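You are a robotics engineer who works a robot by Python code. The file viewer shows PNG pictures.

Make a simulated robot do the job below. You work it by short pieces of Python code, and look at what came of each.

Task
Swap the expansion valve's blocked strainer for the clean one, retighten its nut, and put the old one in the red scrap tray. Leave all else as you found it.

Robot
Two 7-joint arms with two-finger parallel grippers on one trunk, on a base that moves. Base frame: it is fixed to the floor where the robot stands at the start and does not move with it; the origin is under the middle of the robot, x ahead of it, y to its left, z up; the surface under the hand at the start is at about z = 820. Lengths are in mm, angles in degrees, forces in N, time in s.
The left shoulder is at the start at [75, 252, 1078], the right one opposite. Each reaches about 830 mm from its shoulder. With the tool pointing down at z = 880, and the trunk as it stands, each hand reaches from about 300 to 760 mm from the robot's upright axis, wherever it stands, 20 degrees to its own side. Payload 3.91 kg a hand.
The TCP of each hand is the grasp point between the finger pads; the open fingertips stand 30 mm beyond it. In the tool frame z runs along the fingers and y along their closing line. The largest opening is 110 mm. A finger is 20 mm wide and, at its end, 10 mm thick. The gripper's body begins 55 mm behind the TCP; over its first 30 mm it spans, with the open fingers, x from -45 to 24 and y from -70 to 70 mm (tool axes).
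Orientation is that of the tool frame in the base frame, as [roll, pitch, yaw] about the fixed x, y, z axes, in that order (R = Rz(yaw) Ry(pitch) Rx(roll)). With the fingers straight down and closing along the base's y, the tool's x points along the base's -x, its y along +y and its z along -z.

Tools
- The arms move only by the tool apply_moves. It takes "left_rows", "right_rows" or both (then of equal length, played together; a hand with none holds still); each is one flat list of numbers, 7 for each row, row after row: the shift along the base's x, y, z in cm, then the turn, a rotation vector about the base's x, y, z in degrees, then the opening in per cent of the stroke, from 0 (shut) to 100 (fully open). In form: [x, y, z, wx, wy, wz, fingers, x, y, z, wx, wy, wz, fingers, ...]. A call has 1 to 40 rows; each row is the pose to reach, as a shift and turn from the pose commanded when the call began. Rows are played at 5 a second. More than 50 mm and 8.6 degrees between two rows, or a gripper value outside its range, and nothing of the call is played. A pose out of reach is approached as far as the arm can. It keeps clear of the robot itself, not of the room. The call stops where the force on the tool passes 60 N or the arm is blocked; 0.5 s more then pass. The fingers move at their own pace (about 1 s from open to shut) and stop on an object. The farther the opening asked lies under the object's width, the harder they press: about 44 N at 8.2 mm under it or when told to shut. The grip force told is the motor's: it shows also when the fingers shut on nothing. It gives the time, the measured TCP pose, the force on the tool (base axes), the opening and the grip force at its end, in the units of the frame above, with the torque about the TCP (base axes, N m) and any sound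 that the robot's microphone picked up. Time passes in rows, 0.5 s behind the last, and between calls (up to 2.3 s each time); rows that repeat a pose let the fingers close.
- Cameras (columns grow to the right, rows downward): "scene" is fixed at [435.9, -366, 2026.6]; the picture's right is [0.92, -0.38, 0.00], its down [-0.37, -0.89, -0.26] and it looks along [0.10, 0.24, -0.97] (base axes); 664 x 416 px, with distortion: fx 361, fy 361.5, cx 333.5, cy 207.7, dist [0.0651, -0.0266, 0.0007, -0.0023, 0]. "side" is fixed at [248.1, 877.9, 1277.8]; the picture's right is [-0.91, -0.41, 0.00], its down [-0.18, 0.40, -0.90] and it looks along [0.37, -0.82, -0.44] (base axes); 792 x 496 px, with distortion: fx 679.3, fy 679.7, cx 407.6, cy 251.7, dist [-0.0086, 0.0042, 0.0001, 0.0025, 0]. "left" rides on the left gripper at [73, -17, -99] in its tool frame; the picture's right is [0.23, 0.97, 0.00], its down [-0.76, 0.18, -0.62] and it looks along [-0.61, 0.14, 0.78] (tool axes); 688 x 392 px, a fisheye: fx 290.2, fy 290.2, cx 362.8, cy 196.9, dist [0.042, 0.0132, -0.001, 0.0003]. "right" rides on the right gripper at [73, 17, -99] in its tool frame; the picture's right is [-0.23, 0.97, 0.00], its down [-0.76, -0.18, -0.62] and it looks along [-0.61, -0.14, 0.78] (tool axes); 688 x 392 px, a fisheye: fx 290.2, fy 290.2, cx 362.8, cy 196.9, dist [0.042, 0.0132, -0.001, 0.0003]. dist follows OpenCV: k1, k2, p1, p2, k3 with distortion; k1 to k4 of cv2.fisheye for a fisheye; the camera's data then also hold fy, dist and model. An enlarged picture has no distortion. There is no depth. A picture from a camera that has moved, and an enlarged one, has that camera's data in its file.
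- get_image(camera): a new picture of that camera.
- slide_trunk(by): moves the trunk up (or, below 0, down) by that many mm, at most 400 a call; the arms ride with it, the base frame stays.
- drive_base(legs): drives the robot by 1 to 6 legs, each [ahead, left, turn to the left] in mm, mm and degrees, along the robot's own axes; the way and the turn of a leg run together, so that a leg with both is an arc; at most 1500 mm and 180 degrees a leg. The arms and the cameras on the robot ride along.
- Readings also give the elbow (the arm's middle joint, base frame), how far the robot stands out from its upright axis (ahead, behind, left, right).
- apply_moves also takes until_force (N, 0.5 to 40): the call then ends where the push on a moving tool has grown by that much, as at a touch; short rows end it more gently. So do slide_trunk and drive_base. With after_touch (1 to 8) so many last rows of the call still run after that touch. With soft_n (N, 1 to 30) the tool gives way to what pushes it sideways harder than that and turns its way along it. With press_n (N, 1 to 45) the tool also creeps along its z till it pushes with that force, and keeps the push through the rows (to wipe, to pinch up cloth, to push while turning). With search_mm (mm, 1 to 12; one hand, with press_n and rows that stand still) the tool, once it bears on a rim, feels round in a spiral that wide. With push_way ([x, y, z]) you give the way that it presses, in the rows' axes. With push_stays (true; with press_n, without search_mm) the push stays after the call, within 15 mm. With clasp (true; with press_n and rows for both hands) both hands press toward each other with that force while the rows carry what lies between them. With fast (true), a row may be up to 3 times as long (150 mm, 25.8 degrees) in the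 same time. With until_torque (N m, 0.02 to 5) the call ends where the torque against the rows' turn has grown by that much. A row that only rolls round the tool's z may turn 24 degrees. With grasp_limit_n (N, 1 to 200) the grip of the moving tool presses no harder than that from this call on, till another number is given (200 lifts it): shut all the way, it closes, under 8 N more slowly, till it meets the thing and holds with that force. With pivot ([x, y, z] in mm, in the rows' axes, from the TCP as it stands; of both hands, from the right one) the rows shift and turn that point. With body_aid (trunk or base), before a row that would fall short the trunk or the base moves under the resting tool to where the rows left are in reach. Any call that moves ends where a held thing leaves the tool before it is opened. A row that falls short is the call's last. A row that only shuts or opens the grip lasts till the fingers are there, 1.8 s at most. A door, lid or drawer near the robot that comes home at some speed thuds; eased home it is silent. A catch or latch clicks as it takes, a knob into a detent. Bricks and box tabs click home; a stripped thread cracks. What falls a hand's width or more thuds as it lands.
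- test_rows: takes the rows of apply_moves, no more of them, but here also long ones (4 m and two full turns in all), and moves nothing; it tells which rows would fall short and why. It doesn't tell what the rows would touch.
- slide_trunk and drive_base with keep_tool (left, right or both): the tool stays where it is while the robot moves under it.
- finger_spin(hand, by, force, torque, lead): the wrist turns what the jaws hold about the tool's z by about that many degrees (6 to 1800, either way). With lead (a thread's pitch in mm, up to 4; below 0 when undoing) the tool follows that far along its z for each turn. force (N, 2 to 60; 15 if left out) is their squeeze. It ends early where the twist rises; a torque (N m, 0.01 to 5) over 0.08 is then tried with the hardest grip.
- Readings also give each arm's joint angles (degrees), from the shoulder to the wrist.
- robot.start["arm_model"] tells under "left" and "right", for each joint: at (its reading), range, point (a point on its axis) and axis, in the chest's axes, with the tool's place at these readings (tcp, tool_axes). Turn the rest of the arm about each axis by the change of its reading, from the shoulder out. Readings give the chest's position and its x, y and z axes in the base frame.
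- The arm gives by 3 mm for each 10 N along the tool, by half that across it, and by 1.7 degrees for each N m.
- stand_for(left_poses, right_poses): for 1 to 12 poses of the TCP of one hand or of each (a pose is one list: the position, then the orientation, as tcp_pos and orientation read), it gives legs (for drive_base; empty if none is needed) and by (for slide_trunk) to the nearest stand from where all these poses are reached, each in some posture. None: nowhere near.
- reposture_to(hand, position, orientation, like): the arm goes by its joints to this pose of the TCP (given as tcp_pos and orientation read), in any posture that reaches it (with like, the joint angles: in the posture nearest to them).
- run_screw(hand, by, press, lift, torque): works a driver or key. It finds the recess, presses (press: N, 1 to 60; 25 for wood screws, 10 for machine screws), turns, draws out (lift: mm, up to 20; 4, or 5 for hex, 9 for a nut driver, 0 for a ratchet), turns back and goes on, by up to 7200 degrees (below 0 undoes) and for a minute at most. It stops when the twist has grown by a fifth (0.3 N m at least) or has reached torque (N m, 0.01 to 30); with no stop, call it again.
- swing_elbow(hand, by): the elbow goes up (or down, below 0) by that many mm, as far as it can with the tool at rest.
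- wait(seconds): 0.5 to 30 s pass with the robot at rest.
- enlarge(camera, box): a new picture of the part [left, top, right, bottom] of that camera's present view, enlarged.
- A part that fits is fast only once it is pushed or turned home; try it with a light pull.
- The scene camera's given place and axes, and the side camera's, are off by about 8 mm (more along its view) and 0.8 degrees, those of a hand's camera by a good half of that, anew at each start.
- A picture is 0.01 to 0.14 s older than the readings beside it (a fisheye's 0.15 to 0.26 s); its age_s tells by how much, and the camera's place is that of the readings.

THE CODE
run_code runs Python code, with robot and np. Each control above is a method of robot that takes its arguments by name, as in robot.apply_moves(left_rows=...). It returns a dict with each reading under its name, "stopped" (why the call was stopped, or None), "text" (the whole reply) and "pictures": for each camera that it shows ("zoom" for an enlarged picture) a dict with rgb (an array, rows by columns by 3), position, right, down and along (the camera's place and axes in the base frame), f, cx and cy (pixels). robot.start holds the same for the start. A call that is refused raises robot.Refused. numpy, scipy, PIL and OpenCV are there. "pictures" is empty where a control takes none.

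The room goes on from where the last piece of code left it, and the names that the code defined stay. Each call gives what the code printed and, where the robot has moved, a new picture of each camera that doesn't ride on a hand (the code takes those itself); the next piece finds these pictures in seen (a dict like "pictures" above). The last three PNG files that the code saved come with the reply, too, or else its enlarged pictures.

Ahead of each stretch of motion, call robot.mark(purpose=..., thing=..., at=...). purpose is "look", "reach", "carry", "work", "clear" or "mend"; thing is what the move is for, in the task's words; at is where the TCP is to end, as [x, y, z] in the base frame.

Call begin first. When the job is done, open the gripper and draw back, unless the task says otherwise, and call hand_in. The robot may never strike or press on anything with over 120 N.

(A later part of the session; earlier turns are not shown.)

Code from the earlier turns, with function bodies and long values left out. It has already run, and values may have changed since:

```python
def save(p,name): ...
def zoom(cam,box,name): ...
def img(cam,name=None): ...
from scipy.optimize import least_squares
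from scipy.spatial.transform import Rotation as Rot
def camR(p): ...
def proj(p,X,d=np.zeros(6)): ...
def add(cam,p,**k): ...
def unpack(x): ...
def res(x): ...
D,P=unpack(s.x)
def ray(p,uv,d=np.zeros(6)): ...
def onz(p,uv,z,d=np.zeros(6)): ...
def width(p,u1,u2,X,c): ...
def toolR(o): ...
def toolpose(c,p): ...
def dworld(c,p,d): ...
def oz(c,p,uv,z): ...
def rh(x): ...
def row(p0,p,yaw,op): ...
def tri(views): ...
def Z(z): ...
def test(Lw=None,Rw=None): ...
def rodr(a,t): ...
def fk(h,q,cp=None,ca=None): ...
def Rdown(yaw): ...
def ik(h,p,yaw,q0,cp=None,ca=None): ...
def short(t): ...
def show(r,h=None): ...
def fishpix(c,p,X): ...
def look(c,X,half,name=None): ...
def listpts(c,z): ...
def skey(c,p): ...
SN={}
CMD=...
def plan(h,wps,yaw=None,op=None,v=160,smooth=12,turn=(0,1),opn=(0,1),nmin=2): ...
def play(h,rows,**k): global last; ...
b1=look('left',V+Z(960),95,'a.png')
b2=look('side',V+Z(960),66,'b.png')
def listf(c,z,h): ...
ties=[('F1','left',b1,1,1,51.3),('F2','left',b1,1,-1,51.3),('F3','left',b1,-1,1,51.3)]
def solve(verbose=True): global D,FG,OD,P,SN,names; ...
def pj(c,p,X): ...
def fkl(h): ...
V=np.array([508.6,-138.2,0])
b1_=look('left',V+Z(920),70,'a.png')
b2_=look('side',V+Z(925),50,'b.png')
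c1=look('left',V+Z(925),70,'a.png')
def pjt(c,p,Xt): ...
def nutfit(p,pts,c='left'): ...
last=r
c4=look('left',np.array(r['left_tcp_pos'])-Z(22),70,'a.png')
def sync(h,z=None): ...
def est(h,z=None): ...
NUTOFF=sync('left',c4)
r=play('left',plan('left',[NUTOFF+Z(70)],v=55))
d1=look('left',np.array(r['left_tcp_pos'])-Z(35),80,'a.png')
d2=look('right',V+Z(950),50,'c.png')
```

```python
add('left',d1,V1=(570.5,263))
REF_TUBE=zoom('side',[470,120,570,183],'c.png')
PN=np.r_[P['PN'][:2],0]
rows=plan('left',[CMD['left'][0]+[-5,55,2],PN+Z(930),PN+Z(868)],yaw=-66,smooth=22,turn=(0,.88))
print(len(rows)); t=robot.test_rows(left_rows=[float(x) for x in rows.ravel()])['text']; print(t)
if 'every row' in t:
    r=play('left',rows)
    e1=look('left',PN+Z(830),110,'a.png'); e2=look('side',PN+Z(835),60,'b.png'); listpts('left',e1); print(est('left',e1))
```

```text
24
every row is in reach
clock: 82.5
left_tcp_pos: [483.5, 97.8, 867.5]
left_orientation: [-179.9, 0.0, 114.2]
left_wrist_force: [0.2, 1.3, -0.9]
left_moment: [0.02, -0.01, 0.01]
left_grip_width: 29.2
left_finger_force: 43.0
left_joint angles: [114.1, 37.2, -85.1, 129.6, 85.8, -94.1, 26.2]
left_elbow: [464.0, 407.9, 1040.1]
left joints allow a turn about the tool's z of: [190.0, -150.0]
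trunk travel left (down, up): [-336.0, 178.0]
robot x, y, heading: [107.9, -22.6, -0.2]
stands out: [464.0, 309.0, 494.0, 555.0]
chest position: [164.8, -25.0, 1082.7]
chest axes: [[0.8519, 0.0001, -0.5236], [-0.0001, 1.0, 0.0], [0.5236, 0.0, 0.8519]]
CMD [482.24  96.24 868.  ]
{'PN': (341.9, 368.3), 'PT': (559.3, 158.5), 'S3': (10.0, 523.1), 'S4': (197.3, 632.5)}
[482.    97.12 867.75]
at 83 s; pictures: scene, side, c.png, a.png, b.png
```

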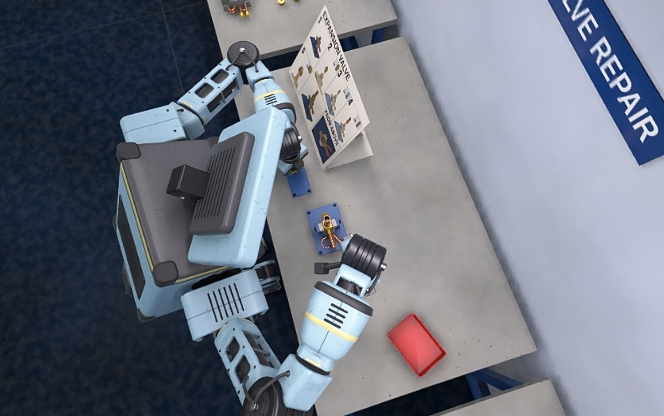

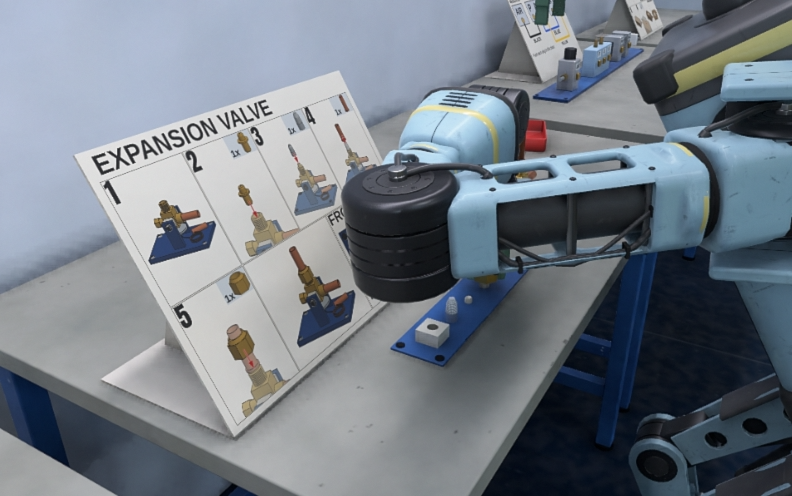

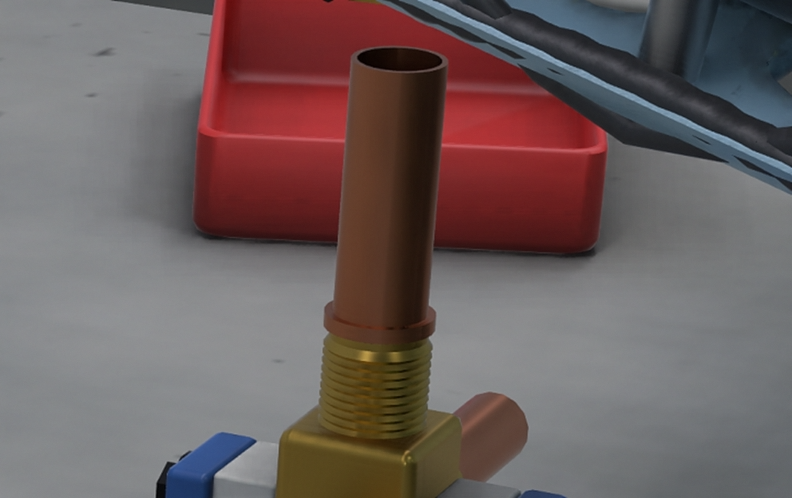

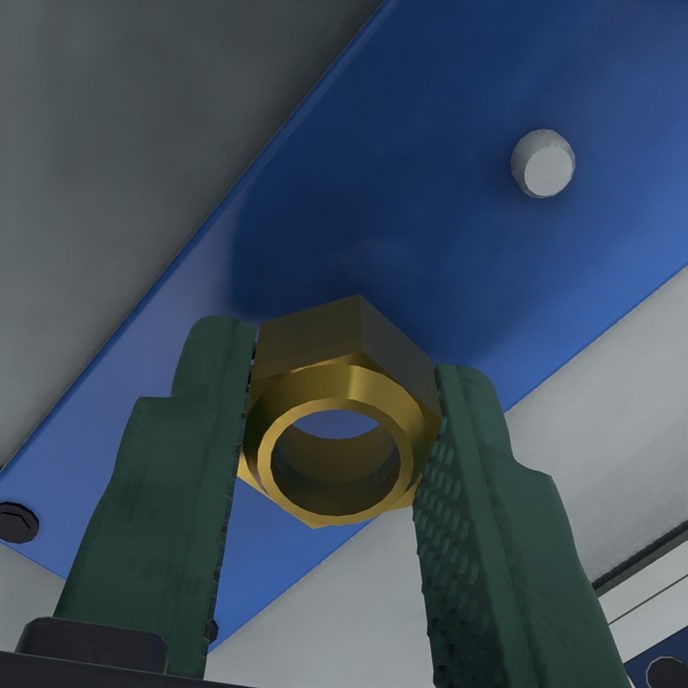

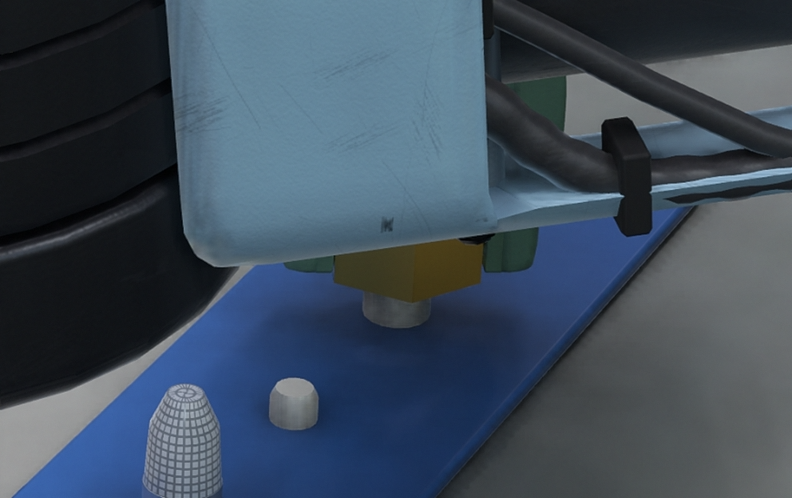

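```python
add('left',e1,PT=(548,171),S3=(16,522),G1=(437,363),G2=(257,323),G3=(359,294))
add('side',e2,G1=(332,272),G2=(484,272),G3=(413,302))
ties+=[('G1','left',e1,1,1,29.9),('G2','left',e1,1,-1,29.9)]
s=solve()
tb=toolpose('left',e1)[0]+SN[skey('left',e1)][:3]; print('tcp',tb,'to PN',P['PN']-tb, 'corner',P['G3']-tb)
```

```text
116.96917914821552 [ 9.75  1.01 29.88] odo [-1.08 -0.66  0.11]
side [-6.24  4.05  5.25  0.37  0.12  0.09] [1.89 1.63 2.3  0.1  0.1  0.08]
scene [-5.07 -3.44  4.19 -0.22 -0.05 -0.21] [2.8  2.37 2.66 0.13 0.14 0.09]
left [-5.1   0.87  6.71  0.09  0.27  0.25] [0.24 0.22 0.96 0.07 0.07 0.07]
right [ 6.61  6.82 -1.98 -0.77  0.03 -0.31] [0.33 0.27 0.98 0.07 0.09 0.08]
B [497.5  244.98 839.03] [0.49 0.56 1.07]
F1 [ 529.4  -118.32  975.76] [0.28 0.29 0.99]
F2 [ 480.81 -140.08  975.14] [0.31 0.32 1.  ]
F3 [ 536.98 -136.11  976.26] [0.29 0.29 0.99]
G1 [491.35 111.75 838.79] [0.38 0.4  1.03]
G2 [462.46  99.14 838.88] [0.37 0.4  1.03]
G3 [473.9  112.08 835.12] [0.4  0.42 1.11]
PN [482.42  95.23 829.01] [0.39 0.41 1.07]
PT [487.21 144.58 828.79] [0.4  0.41 1.06]
S1 [474.67 278.18 822.82] [0.53 0.61 1.05]
S2 [526.74 273.35 822.8 ] [0.53 0.61 1.05]
S3 [448.6   17.68 822.67] [0.36 0.36 1.05]
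S4 [500.45  11.94 822.82] [0.37 0.38 1.05]
ST [492.48 194.85 853.52] [0.45 0.49 1.06]
T [ 508.88 -138.44  979.01] [0.28 0.28 0.98]
V1 [470.58 -63.6  829.12] [0.34 0.33 1.04]
V2 [562.29 -72.86 829.08] [0.36 0.34 1.04]
V3 [ 456.21 -205.09  829.08] [0.38 0.35 1.05]
V4 [ 548.15 -214.61  829.12] [0.42 0.38 1.05]
left [ 352.5   61.8 1249.9] [ 0.01  0.05 -1.62  0.    0.12 -0.01]
left [435.8 156.  967.5] [ 0.05  0.55  0.81 -0.1   0.02 -0.03]
left [ 458.1   37.2 1248.8] [ 0.65  0.14 -1.11 -0.04  0.02  0.02]
left [ 464.4  -78.3 1102.6] [-0.45  0.21  1.77  0.   -0.09  0.03]
left [ 486.9 -211.  1126.1] [-0.76 -0.06  0.01 -0.01  0.1   0.05]
right [ 338.2 -273.3 1246.6] [-0.04 -0.07  0.06  0.01 -0.02  0.03]
right [ 445.1 -296.8 1246.7] [ 0.35 -0.66 -0.26 -0.03 -0.04 -0.04]
right [ 445.9 -297.5 1245.3] [ 0.26 -0.14  0.3   0.    0.01 -0.02]
finger res [ 0.64 -0.64  0.62  0.85 -1.03  0.53 -1.11 -0.46 -0.58 -0.15  0.3   0.3   0.45  1.06  0.54 -1.96 -0.43  0.21 -0.21  0.29  0.37 -0.37]
[('left', 'S3', 3.1), ('side', 'G1', 2.7), ('left', 'T', 2.7), ('side', 'G2', 2.3), ('side', 'F1', 2.3)]
tcp [480.91  96.9  869.16] to PN [  1.52  -1.67 -40.15] corner [ -7.01  15.18 -34.04]
at 83 s; pictures: none, as the robot has not moved
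```

```python
r=play('left',[[.14*min(1,(i+1)/2),-.15*min(1,(i+1)/2),-z/10,0,0,0,0] for i,z in enumerate((3,7,10,12,13.5,15,16.5,18,19.5))],until_force=4)
e3=look('left',PN+Z(830),110,'a.png'); e4=look('side',PN+Z(835),60,'b.png'); listpts('left',e3); NUTPARK=est('left',e3); print(NUTPARK)
for v in (59,328,340,437): print(v,[round(z,1) for z in np.arange(890,990,.1) if abs(pj('side',REF_TUBE,np.r_[P['T'][:2]+(0 if v==59 else 11)*np.array([-.25,.97]),z])[1]-v)<.3])
```

```text
clock: 84.4
left_tcp_pos: [482.8, 95.9, 857.8]
left_orientation: [-179.9, 0.1, 114.2]
left_wrist_force: [0.0, -0.2, 0.1]
left_moment: [-0.05, -0.03, 0.02]
left_grip_width: 29.2
left_finger_force: 43.0
left_joint angles: [112.8, 37.0, -86.1, 129.1, 83.8, -93.3, 25.9]
left_elbow: [461.2, 402.3, 1034.1]
left joints allow a turn about the tool's z of: [190.0, -150.0]
trunk travel left (down, up): [-337.0, 178.0]
robot x, y, heading: [107.9, -22.7, -0.2]
stands out: [464.0, 309.0, 492.0, 555.0]
chest position: [164.6, -25.0, 1082.7]
chest axes: [[0.852, 0.0, -0.5235], [0.0, 1.0, 0.0], [0.5235, 0.0, 0.852]]
stopped in row 7 (left hand): the force on the tool changed by as much as was asked; the commanded pose now lies on the row's line, as far along as the tool got
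CMD [482.8  95.9 857.8]
{'G1': (452.7, 358.8), 'G2': (253.5, 315.8), 'G3': (365.7, 284.0), 'PN': (343.5, 370.5), 'PT': (576.9, 148.8), 'S4': (192.6, 640.7)}
[482.82  95.76 856.5 ]
59 [np.float64(979.8), np.float64(979.9)]
328 [np.float64(927.6), np.float64(927.7)]
340 [np.float64(925.1)]
437 [np.float64(904.5)]
at 84 s; pictures: scene, side, a.png, b.png
```

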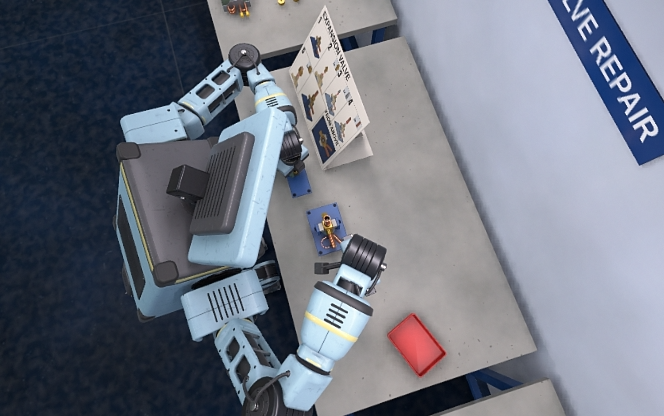

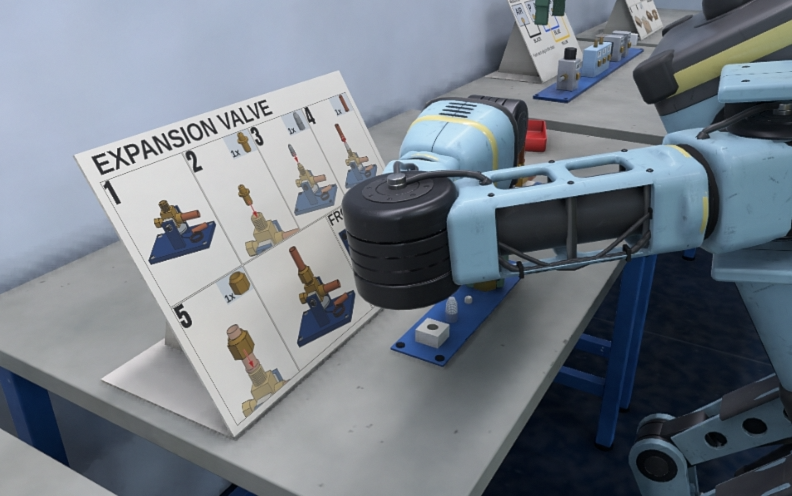

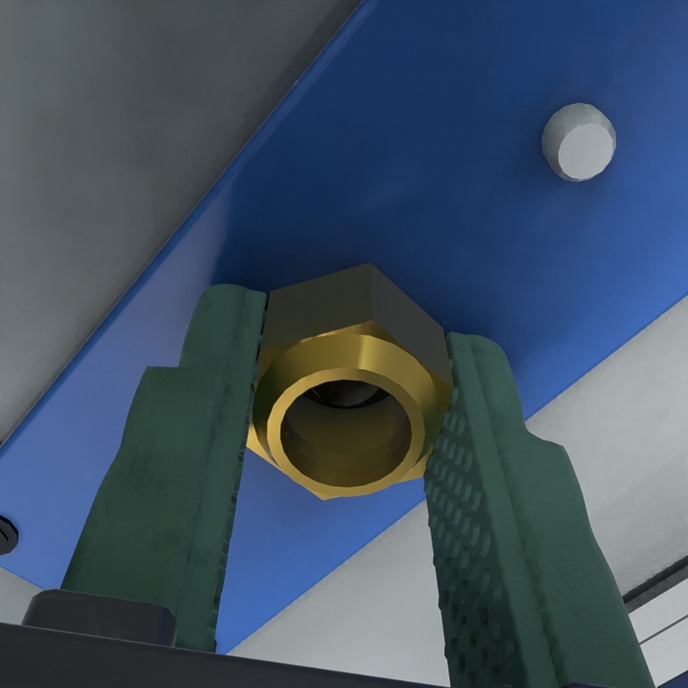

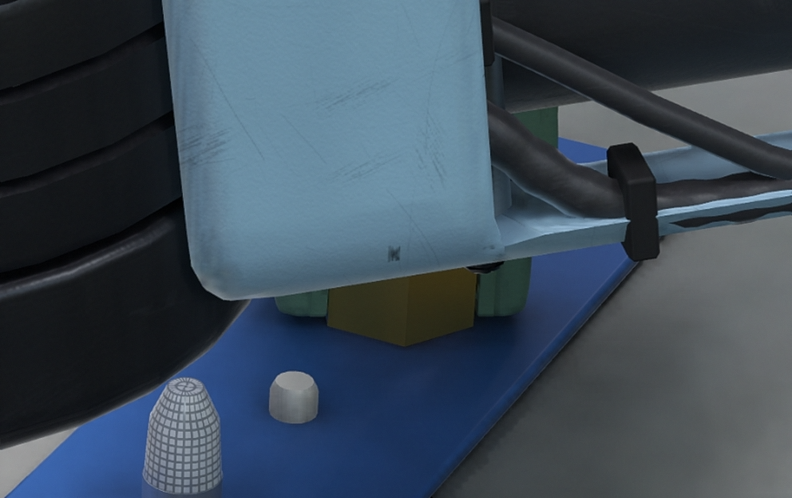

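```python
DN={'left':np.array([-6.09,0.7,7.41,-0.01,0.47,0.23]),'right':np.array([6.08,6.54,-1.5,-0.82,0.1,-0.33])}
def pjt(c,p,Xt):
    t,Rt=toolpose(c,p); return proj(p,t+np.asarray(Xt,float)@Rt.T,dworld(c,p,DN[c]))
CMD['left'][0]=NUTPARK.copy()
def release_rise(h,op,dz,v=130,hold=2,wps=None,**k):
    CMD[h][2]=op
    rows=plan(h,wps or [CMD[h][0]+Z(dz)],v=v,**k); return play(h,np.r_[[[0,0,0,0,0,0,op]]*hold,rows])
robot.mark(purpose='clear',thing="the valve's nut",at=[float(x) for x in NUTPARK+Z(45)])
r=release_rise('left',38,45,hold=1)
robot.mark(purpose='reach',thing="the copper tube over the strainer",at=[509.5,-139,980])
V=np.array([508.9,-138.6,0])
rows=plan('left',[[490,40,1000],[505,-90,1040],V+Z(1035),V+Z(980)],smooth=16,v=190)
r=play('left',rows)
g1=look('left',V+Z(958),85,'a.png'); g2=look('side',V+Z(950),55,'b.png'); print(est('left',g1))
```

```text
clock: 85.7
left_tcp_pos: [483.8, 96.4, 901.7]
left_orientation: [-179.9, 0.1, 114.2]
left_wrist_force: [0.3, 0.4, 0.7]
left_moment: [0.03, 0.02, -0.01]
left_grip_width: 41.3
left_finger_force: 0.1
left_joint angles: [117.0, 36.8, -81.5, 129.4, 90.9, -96.8, 26.5]
left_elbow: [467.0, 402.4, 1055.6]
left joints allow a turn about the tool's z of: [190.0, -140.0]
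trunk travel left (down, up): [-337.0, 178.0]
robot x, y, heading: [107.9, -22.6, -0.2]
stands out: [464.0, 309.0, 494.0, 555.0]
chest position: [164.7, -25.0, 1082.7]
chest axes: [[0.852, 0.0, -0.5236], [-0.0001, 1.0, 0.0], [0.5236, 0.0001, 0.852]]
CMD [482.82  95.76 901.5 ]
clock: 88.2
left_tcp_pos: [510.6, -141.3, 979.4]
left_orientation: [-179.9, 0.1, 114.2]
left_wrist_force: [0.9, -0.3, -0.7]
left_moment: [-0.03, 0.02, 0.01]
left_grip_width: 41.3
left_finger_force: 0.0
left_joint angles: [131.3, -5.6, -83.4, 87.9, 99.6, -95.9, 28.7]
left_elbow: [505.2, 166.0, 1132.5]
left joints allow a turn about the tool's z of: [200.0, -160.0]
trunk travel left (down, up): [-337.0, 178.0]
robot x, y, heading: [107.9, -22.7, -0.2]
stands out: [473.0, 309.0, 312.0, 555.0]
chest position: [164.6, -25.1, 1083.0]
chest axes: [[0.8522, 0.0001, -0.5233], [-0.0001, 1.0, 0.0], [0.5233, 0.0, 0.8522]]
CMD [ 508.9 -138.6  980. ]
[ 510.37 -141.21  978.74]
at 88 s; pictures: scene, side, a.png, b.png
```

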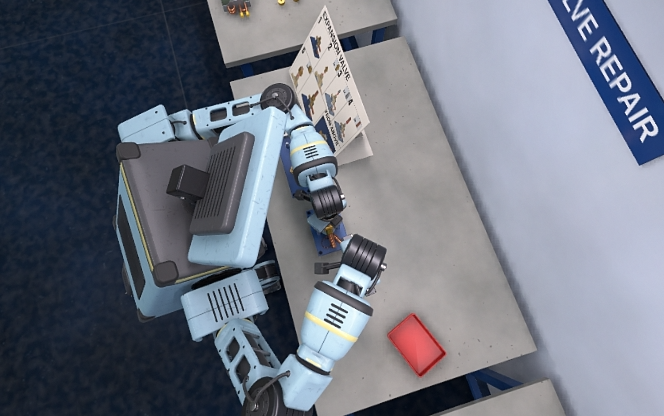

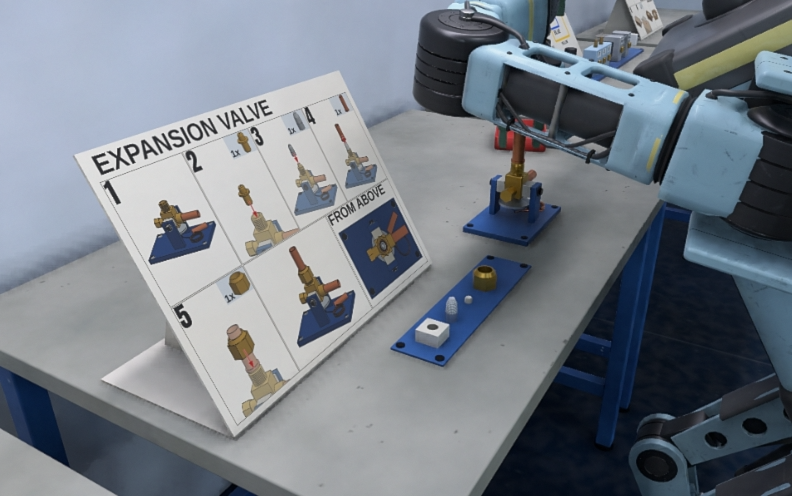

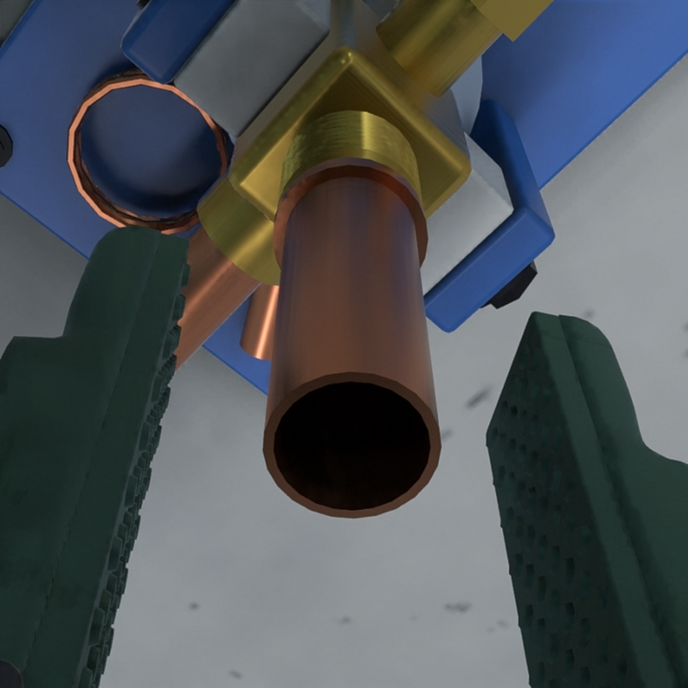

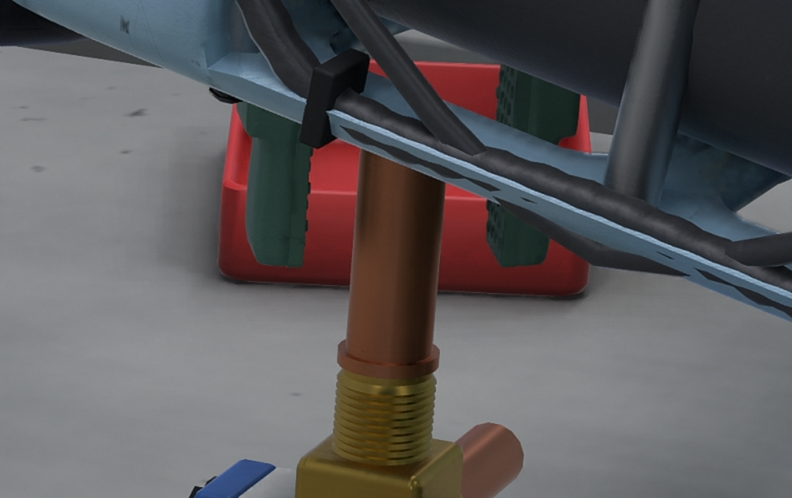

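```python
TH=np.linspace(0,2*np.pi,360,endpoint=False)
def circ(c,p,x,y,z,r): return pjt(c,p,np.c_[x+r*np.cos(TH),y+r*np.sin(TH),np.full(360,z)])
def bbox(uv): return np.array([uv[:,0].min(),uv[:,0].max(),uv[:,1].min(),uv[:,1].max()])
def fitc(c,p,bb,r=None,z=None):
    bb=np.array(bb,float); m=~np.isnan(bb)
    f=lambda x:(bbox(circ(c,p,x[0],x[1],x[2] if z is None else z,r if z is None else x[2]))-bb)[m]
    s=least_squares(f,[0,0,10.]); return s.x,s.fun
print(fitc('left',b1,(280.5,408,377,488),z=26.7),fitc('left',b1,(280.5,408,377,488),r=9.5))
print(fitc('left',g1,(263,440.5,372,518),z=1.0),fitc('left',g1,(263,440.5,372,518),r=9.5))
print(fitc('left',g1,(274,428,165,np.nan),z=53))
```

```text
(array([-0.42, -0.33,  9.27]), array([ 0.04, -0.04, -0.05,  0.05])) (array([-2.08,  0.06, 29.62]), array([ 0.04, -0.04, -0.05,  0.05]))
(array([ 3.75, -0.6 ,  9.26]), array([-0.1 ,  0.1 ,  0.11, -0.13])) (array([ 2.1 , -0.19,  3.42]), array([-0.1 ,  0.1 ,  0.11, -0.13]))
(array([ 3.46, -0.19, 10.95]), array([-0.,  0.,  0.]))
at 88 s; pictures: none, as the robot has not moved
```

```python
def sidez(p,uv,xy):
    o,v=ray(p,uv,D['side']); t=np.dot(np.array(xy)-o[:2],v[:2])/np.dot(v[:2],v[:2]); return o+t*v
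def fing(tcp,sx,sy,op,yaw=-66): return np.array(tcp)+Rdown(yaw)@np.array([9.7*sx,sy*(op/2+.7),29.8])
for nm,p,t,op,uvs in (('b2',b2,[508.9,-137.8,1005],51.3,[(308,212),(511,214)]),('g2',g2,[509.8,-141.5,979],41.3,[(303,267),(501,267)]),('nut',b2_,[508.6,-136.8,942],29.6,[(322,341),(477,340)])):
    print(nm,[sidez(p,uv,fing(t,1,sy,op)[:2])-fing(t,1,sy,op) for uv,sy in zip(uvs,(1,-1))])
print(sidez(b2,(404.5,184),P['T'][:2]),sidez(g2,(388,364),P['T'][:2]+11*np.array([-.25,.97])),sidez(g2,(388,376),P['T'][:2]+11*np.array([-.25,.97])))
g3=look('right',V+Z(955),45,'c.png'); listpts('right',g3)
print({(sx,sy):pj('right',g3,fing([509.8,-141.5,979],sx,sy,41.3)) for sx in (1,-1) for sy in (1,-1)})
```

```text
b2 [array([-0.13, -0.04, -0.09]), array([-0.15, -0.03, -0.57])]
g2 [array([ 0.61,  0.17, -0.74]), array([-0.02, -0.  , -0.66])]
nut [array([-0.14, -0.04, -0.56]), array([-0.41, -0.1 , -0.29])]
[ 509.18 -138.36  979.57] [ 506.37 -127.71  927.7 ] [ 506.18 -127.76  924.93]
{'F1': (444.8, 508.5), 'F2': (372.7, 227.5), 'F3': (339.1, 574.2), 'S4': (657.5, 136.9), 'T': (362.7, 416.0), 'V1': (380.5, 70.5), 'V2': (280.9, 490.0)}
{(1, 1): array([341.56, 467.44]), (1, -1): array([282.38, 260.72]), (-1, 1): array([244.73, 530.47]), (-1, -1): array([178.9 , 334.99])}
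at 88 s; pictures: c.png
```

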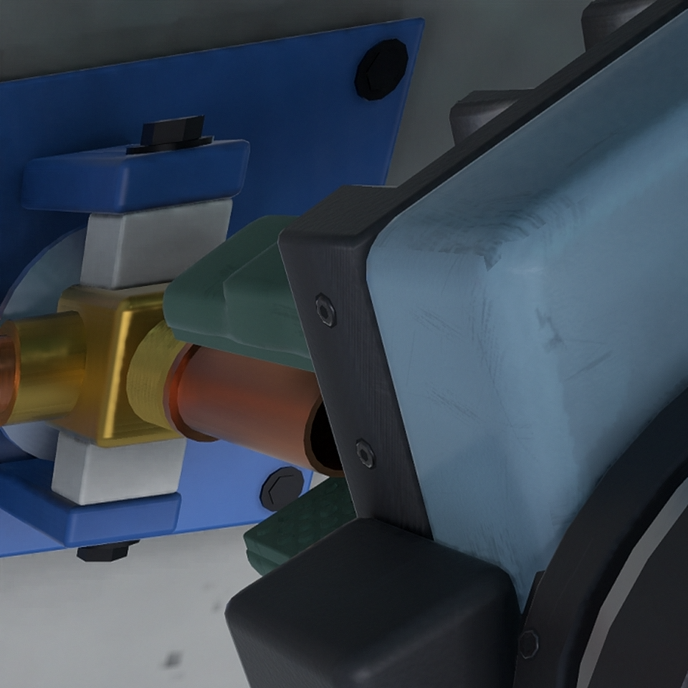

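```python
r=play('left',[[-.09,.16,0,0,0,0,32],[-.17,.32,0,0,0,0,26],[-.17,.32,0,0,0,0,0],[-.17,.32,0,0,0,0,0]],grasp_limit_n=20)
def lookt(c,Xt,half,name=None):
    p=img(c); t,Rt=toolpose(c,p); return look(c,t+Rt@np.array(Xt,float),half,name)
BOXT=[270,110,440,280]
g4=zoom('left',BOXT,'a.png'); g5=look('side',V+Z(950),55,'b.png'); TUBEGRIP=est('left',g4); print(TUBEGRIP)
print(bbox(circ('left',g4,0,0,-1,9.1)),bbox(circ('left',g4,0,0,51,10.8)))
```

```text
clock: 90.1
left_tcp_pos: [509.4, -138.2, 979.5]
left_orientation: [-179.9, 0.1, 114.3]
left_wrist_force: [-0.6, 0.3, 0.9]
left_mean force: [-0.18, -0.21, 0.32]
left_moment: [0.02, 0.01, 0.02]
left_grip_width: 18.5
left_finger_force: 17.4
left_joint angles: [131.2, -4.9, -83.3, 88.9, 99.6, -95.9, 29.1]
left_elbow: [508.4, 170.3, 1132.9]
left joints allow a turn about the tool's z of: [200.0, -160.0]
trunk travel left (down, up): [-337.0, 178.0]
robot x, y, heading: [107.9, -22.6, -0.2]
stands out: [473.0, 309.0, 312.0, 555.0]
chest position: [164.6, -25.0, 1083.0]
chest axes: [[0.8521, 0.0001, -0.5233], [-0.0001, 1.0, 0.0], [0.5233, 0.0, 0.8521]]
CMD [ 507.2 -135.4  980. ]
[ 509.41 -137.94  978.98]
[294.44 472.28 260.64 402.42] [303.31 458.5   34.43 177.62]
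at 90 s; pictures: scene, side, a.png, b.png
```

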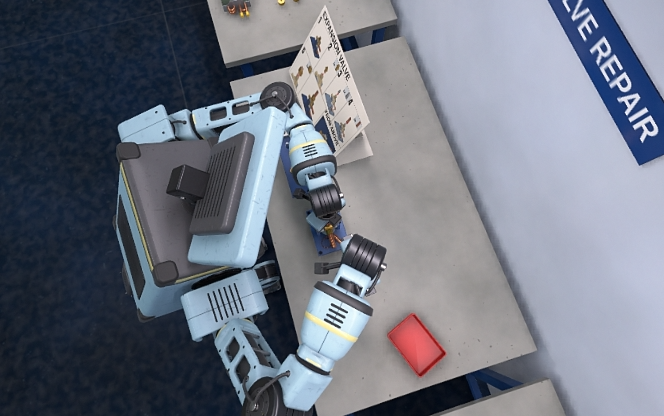

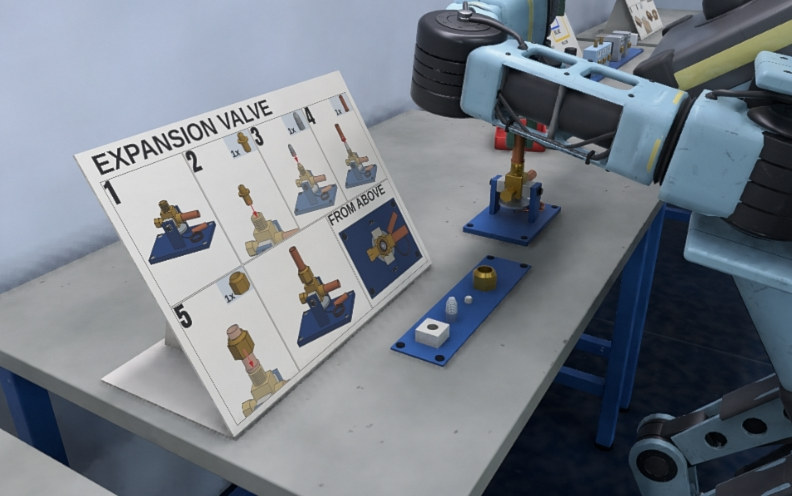

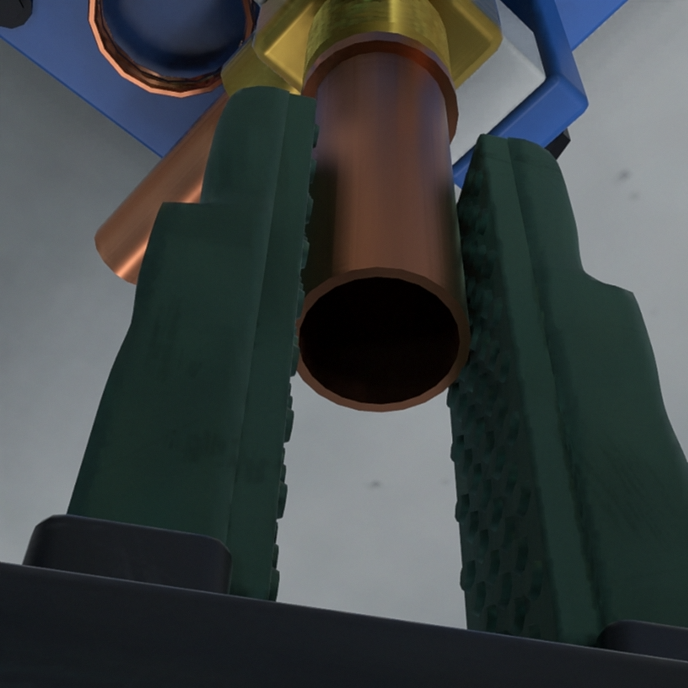

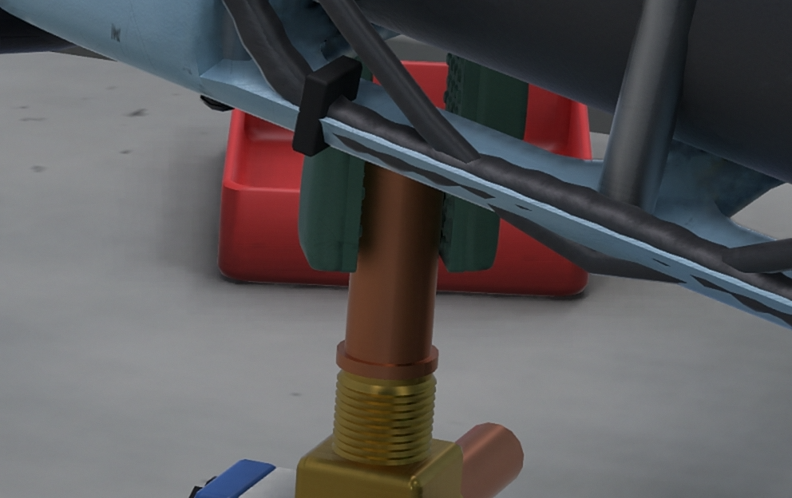

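```python
print(fitc('left',g4,(np.nan,470,267,412),z=-1),fitc('left',g4,(302,458,39,np.nan),z=51))
PT=np.r_[P['PT'][:2],0]
robot.mark(purpose='carry',thing="the copper tube over the strainer",at=[487.5,145,878])
r=play('left',plan('left',[CMD['left'][0]+Z(52)],v=45))
h1=look('left',V+Z(965),80,'a.png'); h2=zoom('side',[470,120,570,183],'b.png'); h3=look('right',V+Z(945),40,'c.png'); print(est('left',h1))
```

```text
(array([-1.14, -0.24,  9.41]), array([-0., -0.,  0.])) (array([-0.73,  0.04, 10.89]), array([-0.,  0., -0.]))
clock: 91.8
left_tcp_pos: [508.8, -136.0, 1031.5]
left_orientation: [-179.9, 0.1, 114.3]
left_wrist_force: [0.2, 0.0, -0.2]
left_moment: [0.02, -0.03, -0.02]
left_grip_width: 18.5
left_finger_force: 17.2
left_joint angles: [136.2, -5.3, -79.6, 85.8, 104.1, -99.7, 27.9]
left_elbow: [499.5, 166.5, 1161.7]
left joints allow a turn about the tool's z of: [200.0, -150.0]
trunk travel left (down, up): [-337.0, 178.0]
robot x, y, heading: [107.9, -22.6, -0.2]
stands out: [471.0, 309.0, 312.0, 555.0]
chest position: [164.8, -25.0, 1082.4]
chest axes: [[0.8518, 0.0001, -0.5239], [-0.0001, 1.0, 0.0], [0.5239, 0.0, 0.8518]]
CMD [ 507.2 -135.4 1032. ]
[ 508.7  -136.18 1030.3 ]
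at 92 s; pictures: scene, side, a.png, b.png, c.png
```

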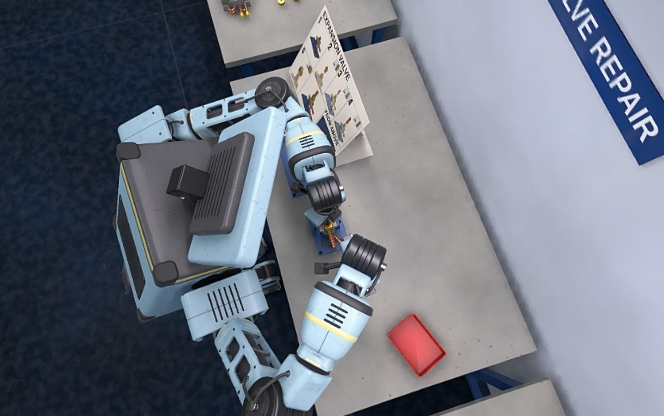

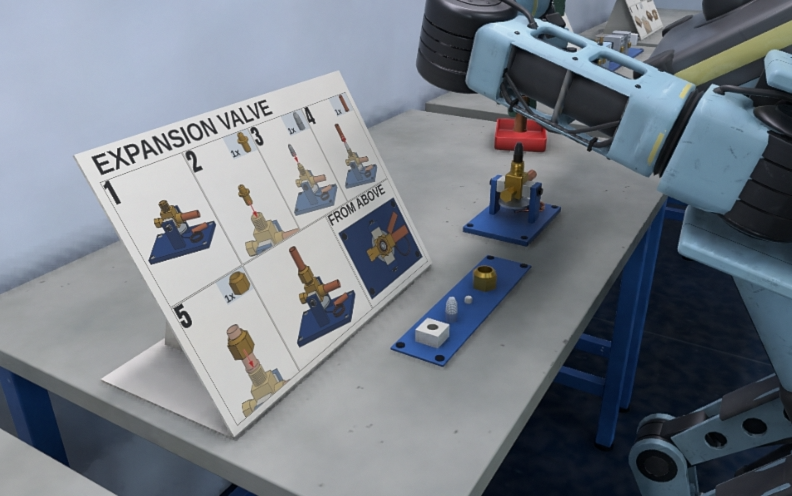

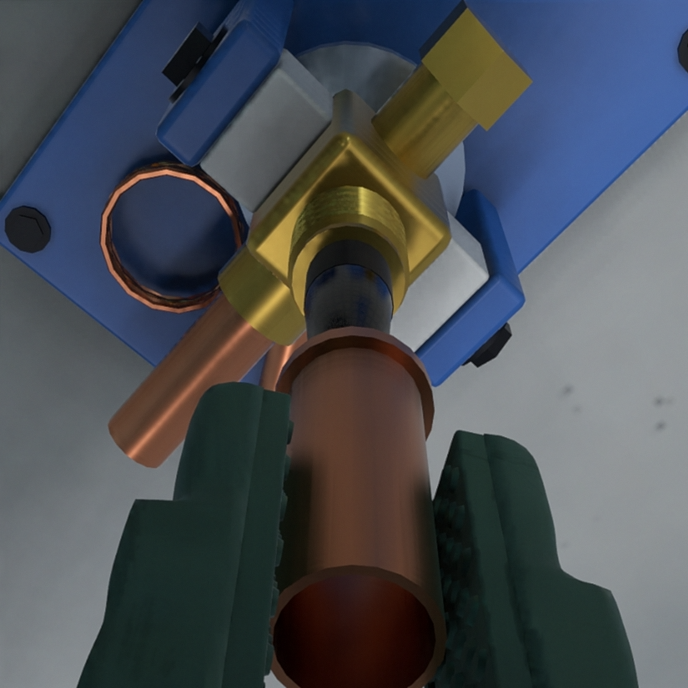

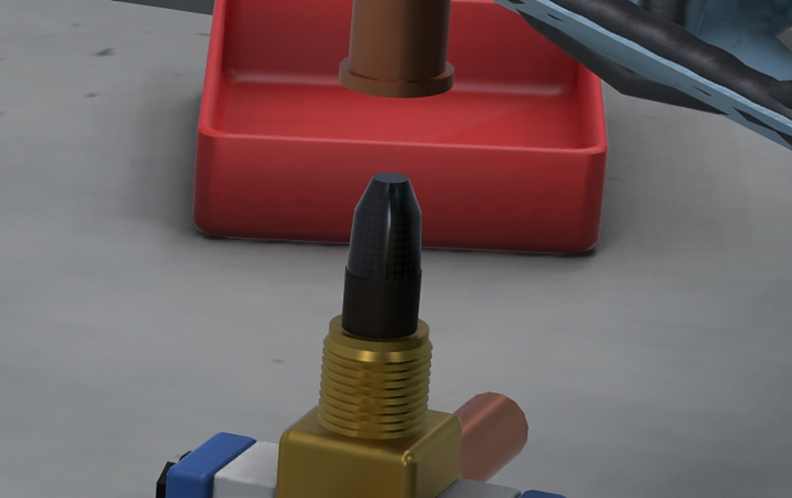

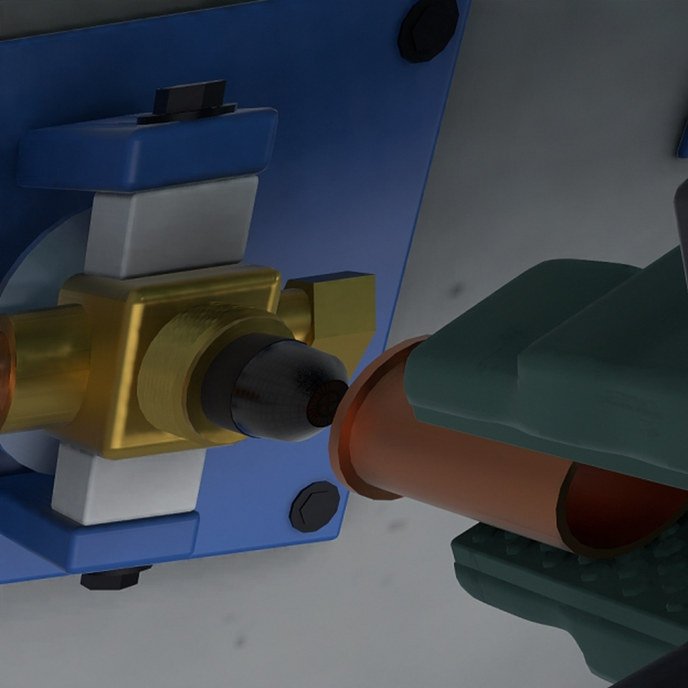

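```python
REF_STR=h2
TP=np.array([487.2,145.5,0])
rows=plan('left',[CMD['left'][0]+[-4,60,0],TP+Z(960),TP+Z(893)],smooth=22,v=170)
r=play('left',rows)
i1=look('left',TP+[0,10,835],110,'a.png'); i2=look('side',TP+Z(835),60,'b.png'); listpts('left',i1); print(est('left',i1))
```

```text
clock: 94.3
left_tcp_pos: [485.9, 145.7, 891.3]
left_orientation: [180.0, 0.1, 114.2]
left_wrist_force: [-0.5, 0.2, -0.7]
left_moment: [-0.03, 0.0, -0.01]
left_grip_width: 18.5
left_finger_force: 16.7
left_joint angles: [117.7, 46.8, -84.5, 132.5, 89.9, -93.8, 19.8]
left_elbow: [430.8, 448.2, 1057.7]
left joints allow a turn about the tool's z of: [190.0, -150.0]
trunk travel left (down, up): [-337.0, 178.0]
robot x, y, heading: [107.9, -22.6, -0.2]
stands out: [464.0, 309.0, 540.0, 555.0]
chest position: [164.5, -24.4, 1085.3]
chest axes: [[0.8526, 0.0001, -0.5226], [-0.0001, 1.0, 0.0], [0.5226, 0.0, 0.8526]]
CMD [487.2 145.5 893. ]
{'G1': (231.6, 550.8), 'G2': (93.0, 524.1), 'G3': (169.2, 502.2), 'PN': (166.9, 553.8), 'PT': (303.6, 416.2), 'ST': (518.9, 271.2)}
[485.19 146.27 890.63]
at 94 s; pictures: scene, side, a.png, b.png
```

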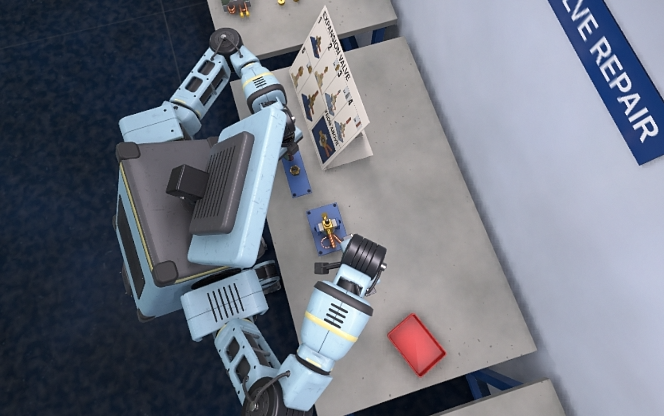

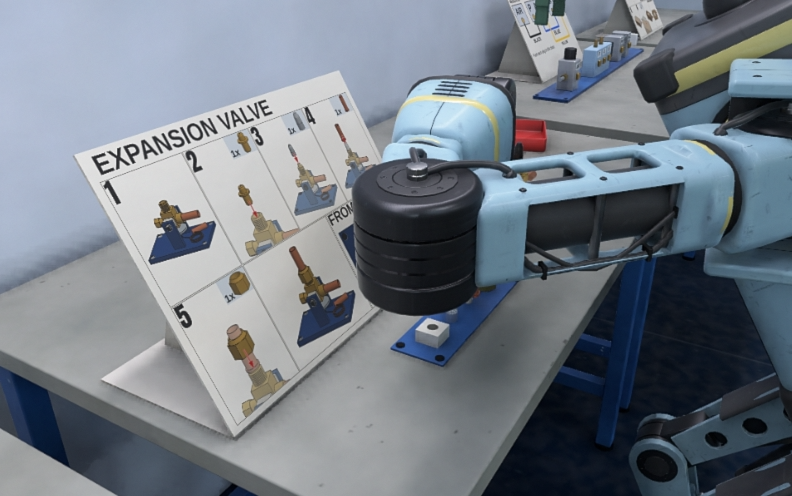

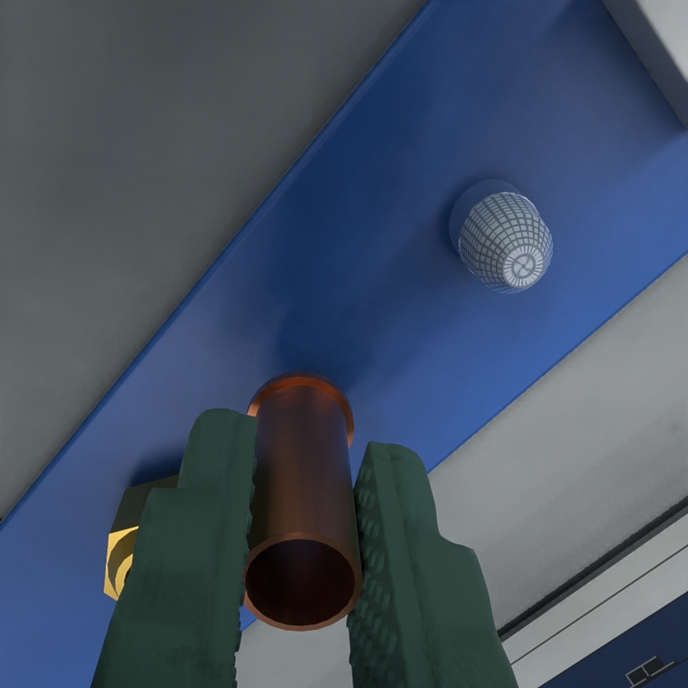

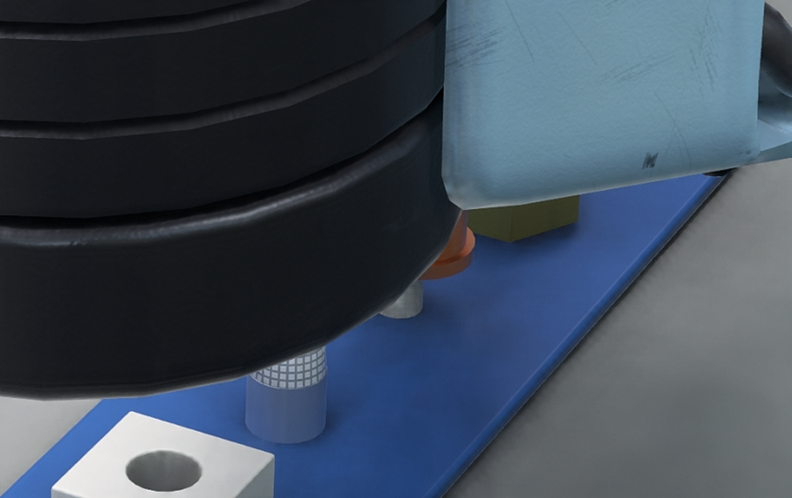

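```python
r=play('left',[[.32*min(1,(i+1)/2),.03*min(1,(i+1)/2),-z/10,0,0,0,0] for i,z in enumerate((1.5,4,7.5,10,12,13.5,15,16.5,18))],until_force=3.5)
i3=look('left',TP+[0,10,835],110,'a.png'); i4=look('side',TP+Z(835),60,'b.png'); listpts('left',i3); TUBEPARK=est('left',i3); print(TUBEPARK)
```

```text
clock: 96.5
left_tcp_pos: [491.5, 145.4, 877.9]
left_orientation: [180.0, 0.1, 114.3]
left_wrist_force: [0.1, -0.3, -0.3]
left_moment: [0.02, -0.02, -0.01]
left_grip_width: 18.5
left_finger_force: 17.4
left_joint angles: [116.1, 46.6, -85.4, 131.3, 87.7, -92.9, 18.7]
left_elbow: [431.3, 449.5, 1050.8]
left joints allow a turn about the tool's z of: [190.0, -150.0]
trunk travel left (down, up): [-338.0, 176.0]
robot x, y, heading: [107.9, -22.6, -0.2]
stands out: [464.0, 309.0, 539.0, 555.0]
chest position: [164.3, -24.4, 1085.3]
chest axes: [[0.8527, 0.0001, -0.5225], [-0.0001, 1.0, 0.0], [0.5225, 0.0, 0.8527]]
stopped in row 8 (left hand): the force on the tool changed by as much as was asked; the commanded pose now lies on the row's line, as far along as the tool got
CMD [491.5 145.4 877.9]
{'G1': (231.0, 561.2), 'G2': (81.2, 532.8), 'G3': (163.3, 509.2), 'PN': (163.5, 563.5), 'PT': (307.3, 416.8), 'ST': (538.4, 257.4)}
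[490.98 145.59 878.11]
at 96 s; pictures: scene, side, a.png, b.png
```

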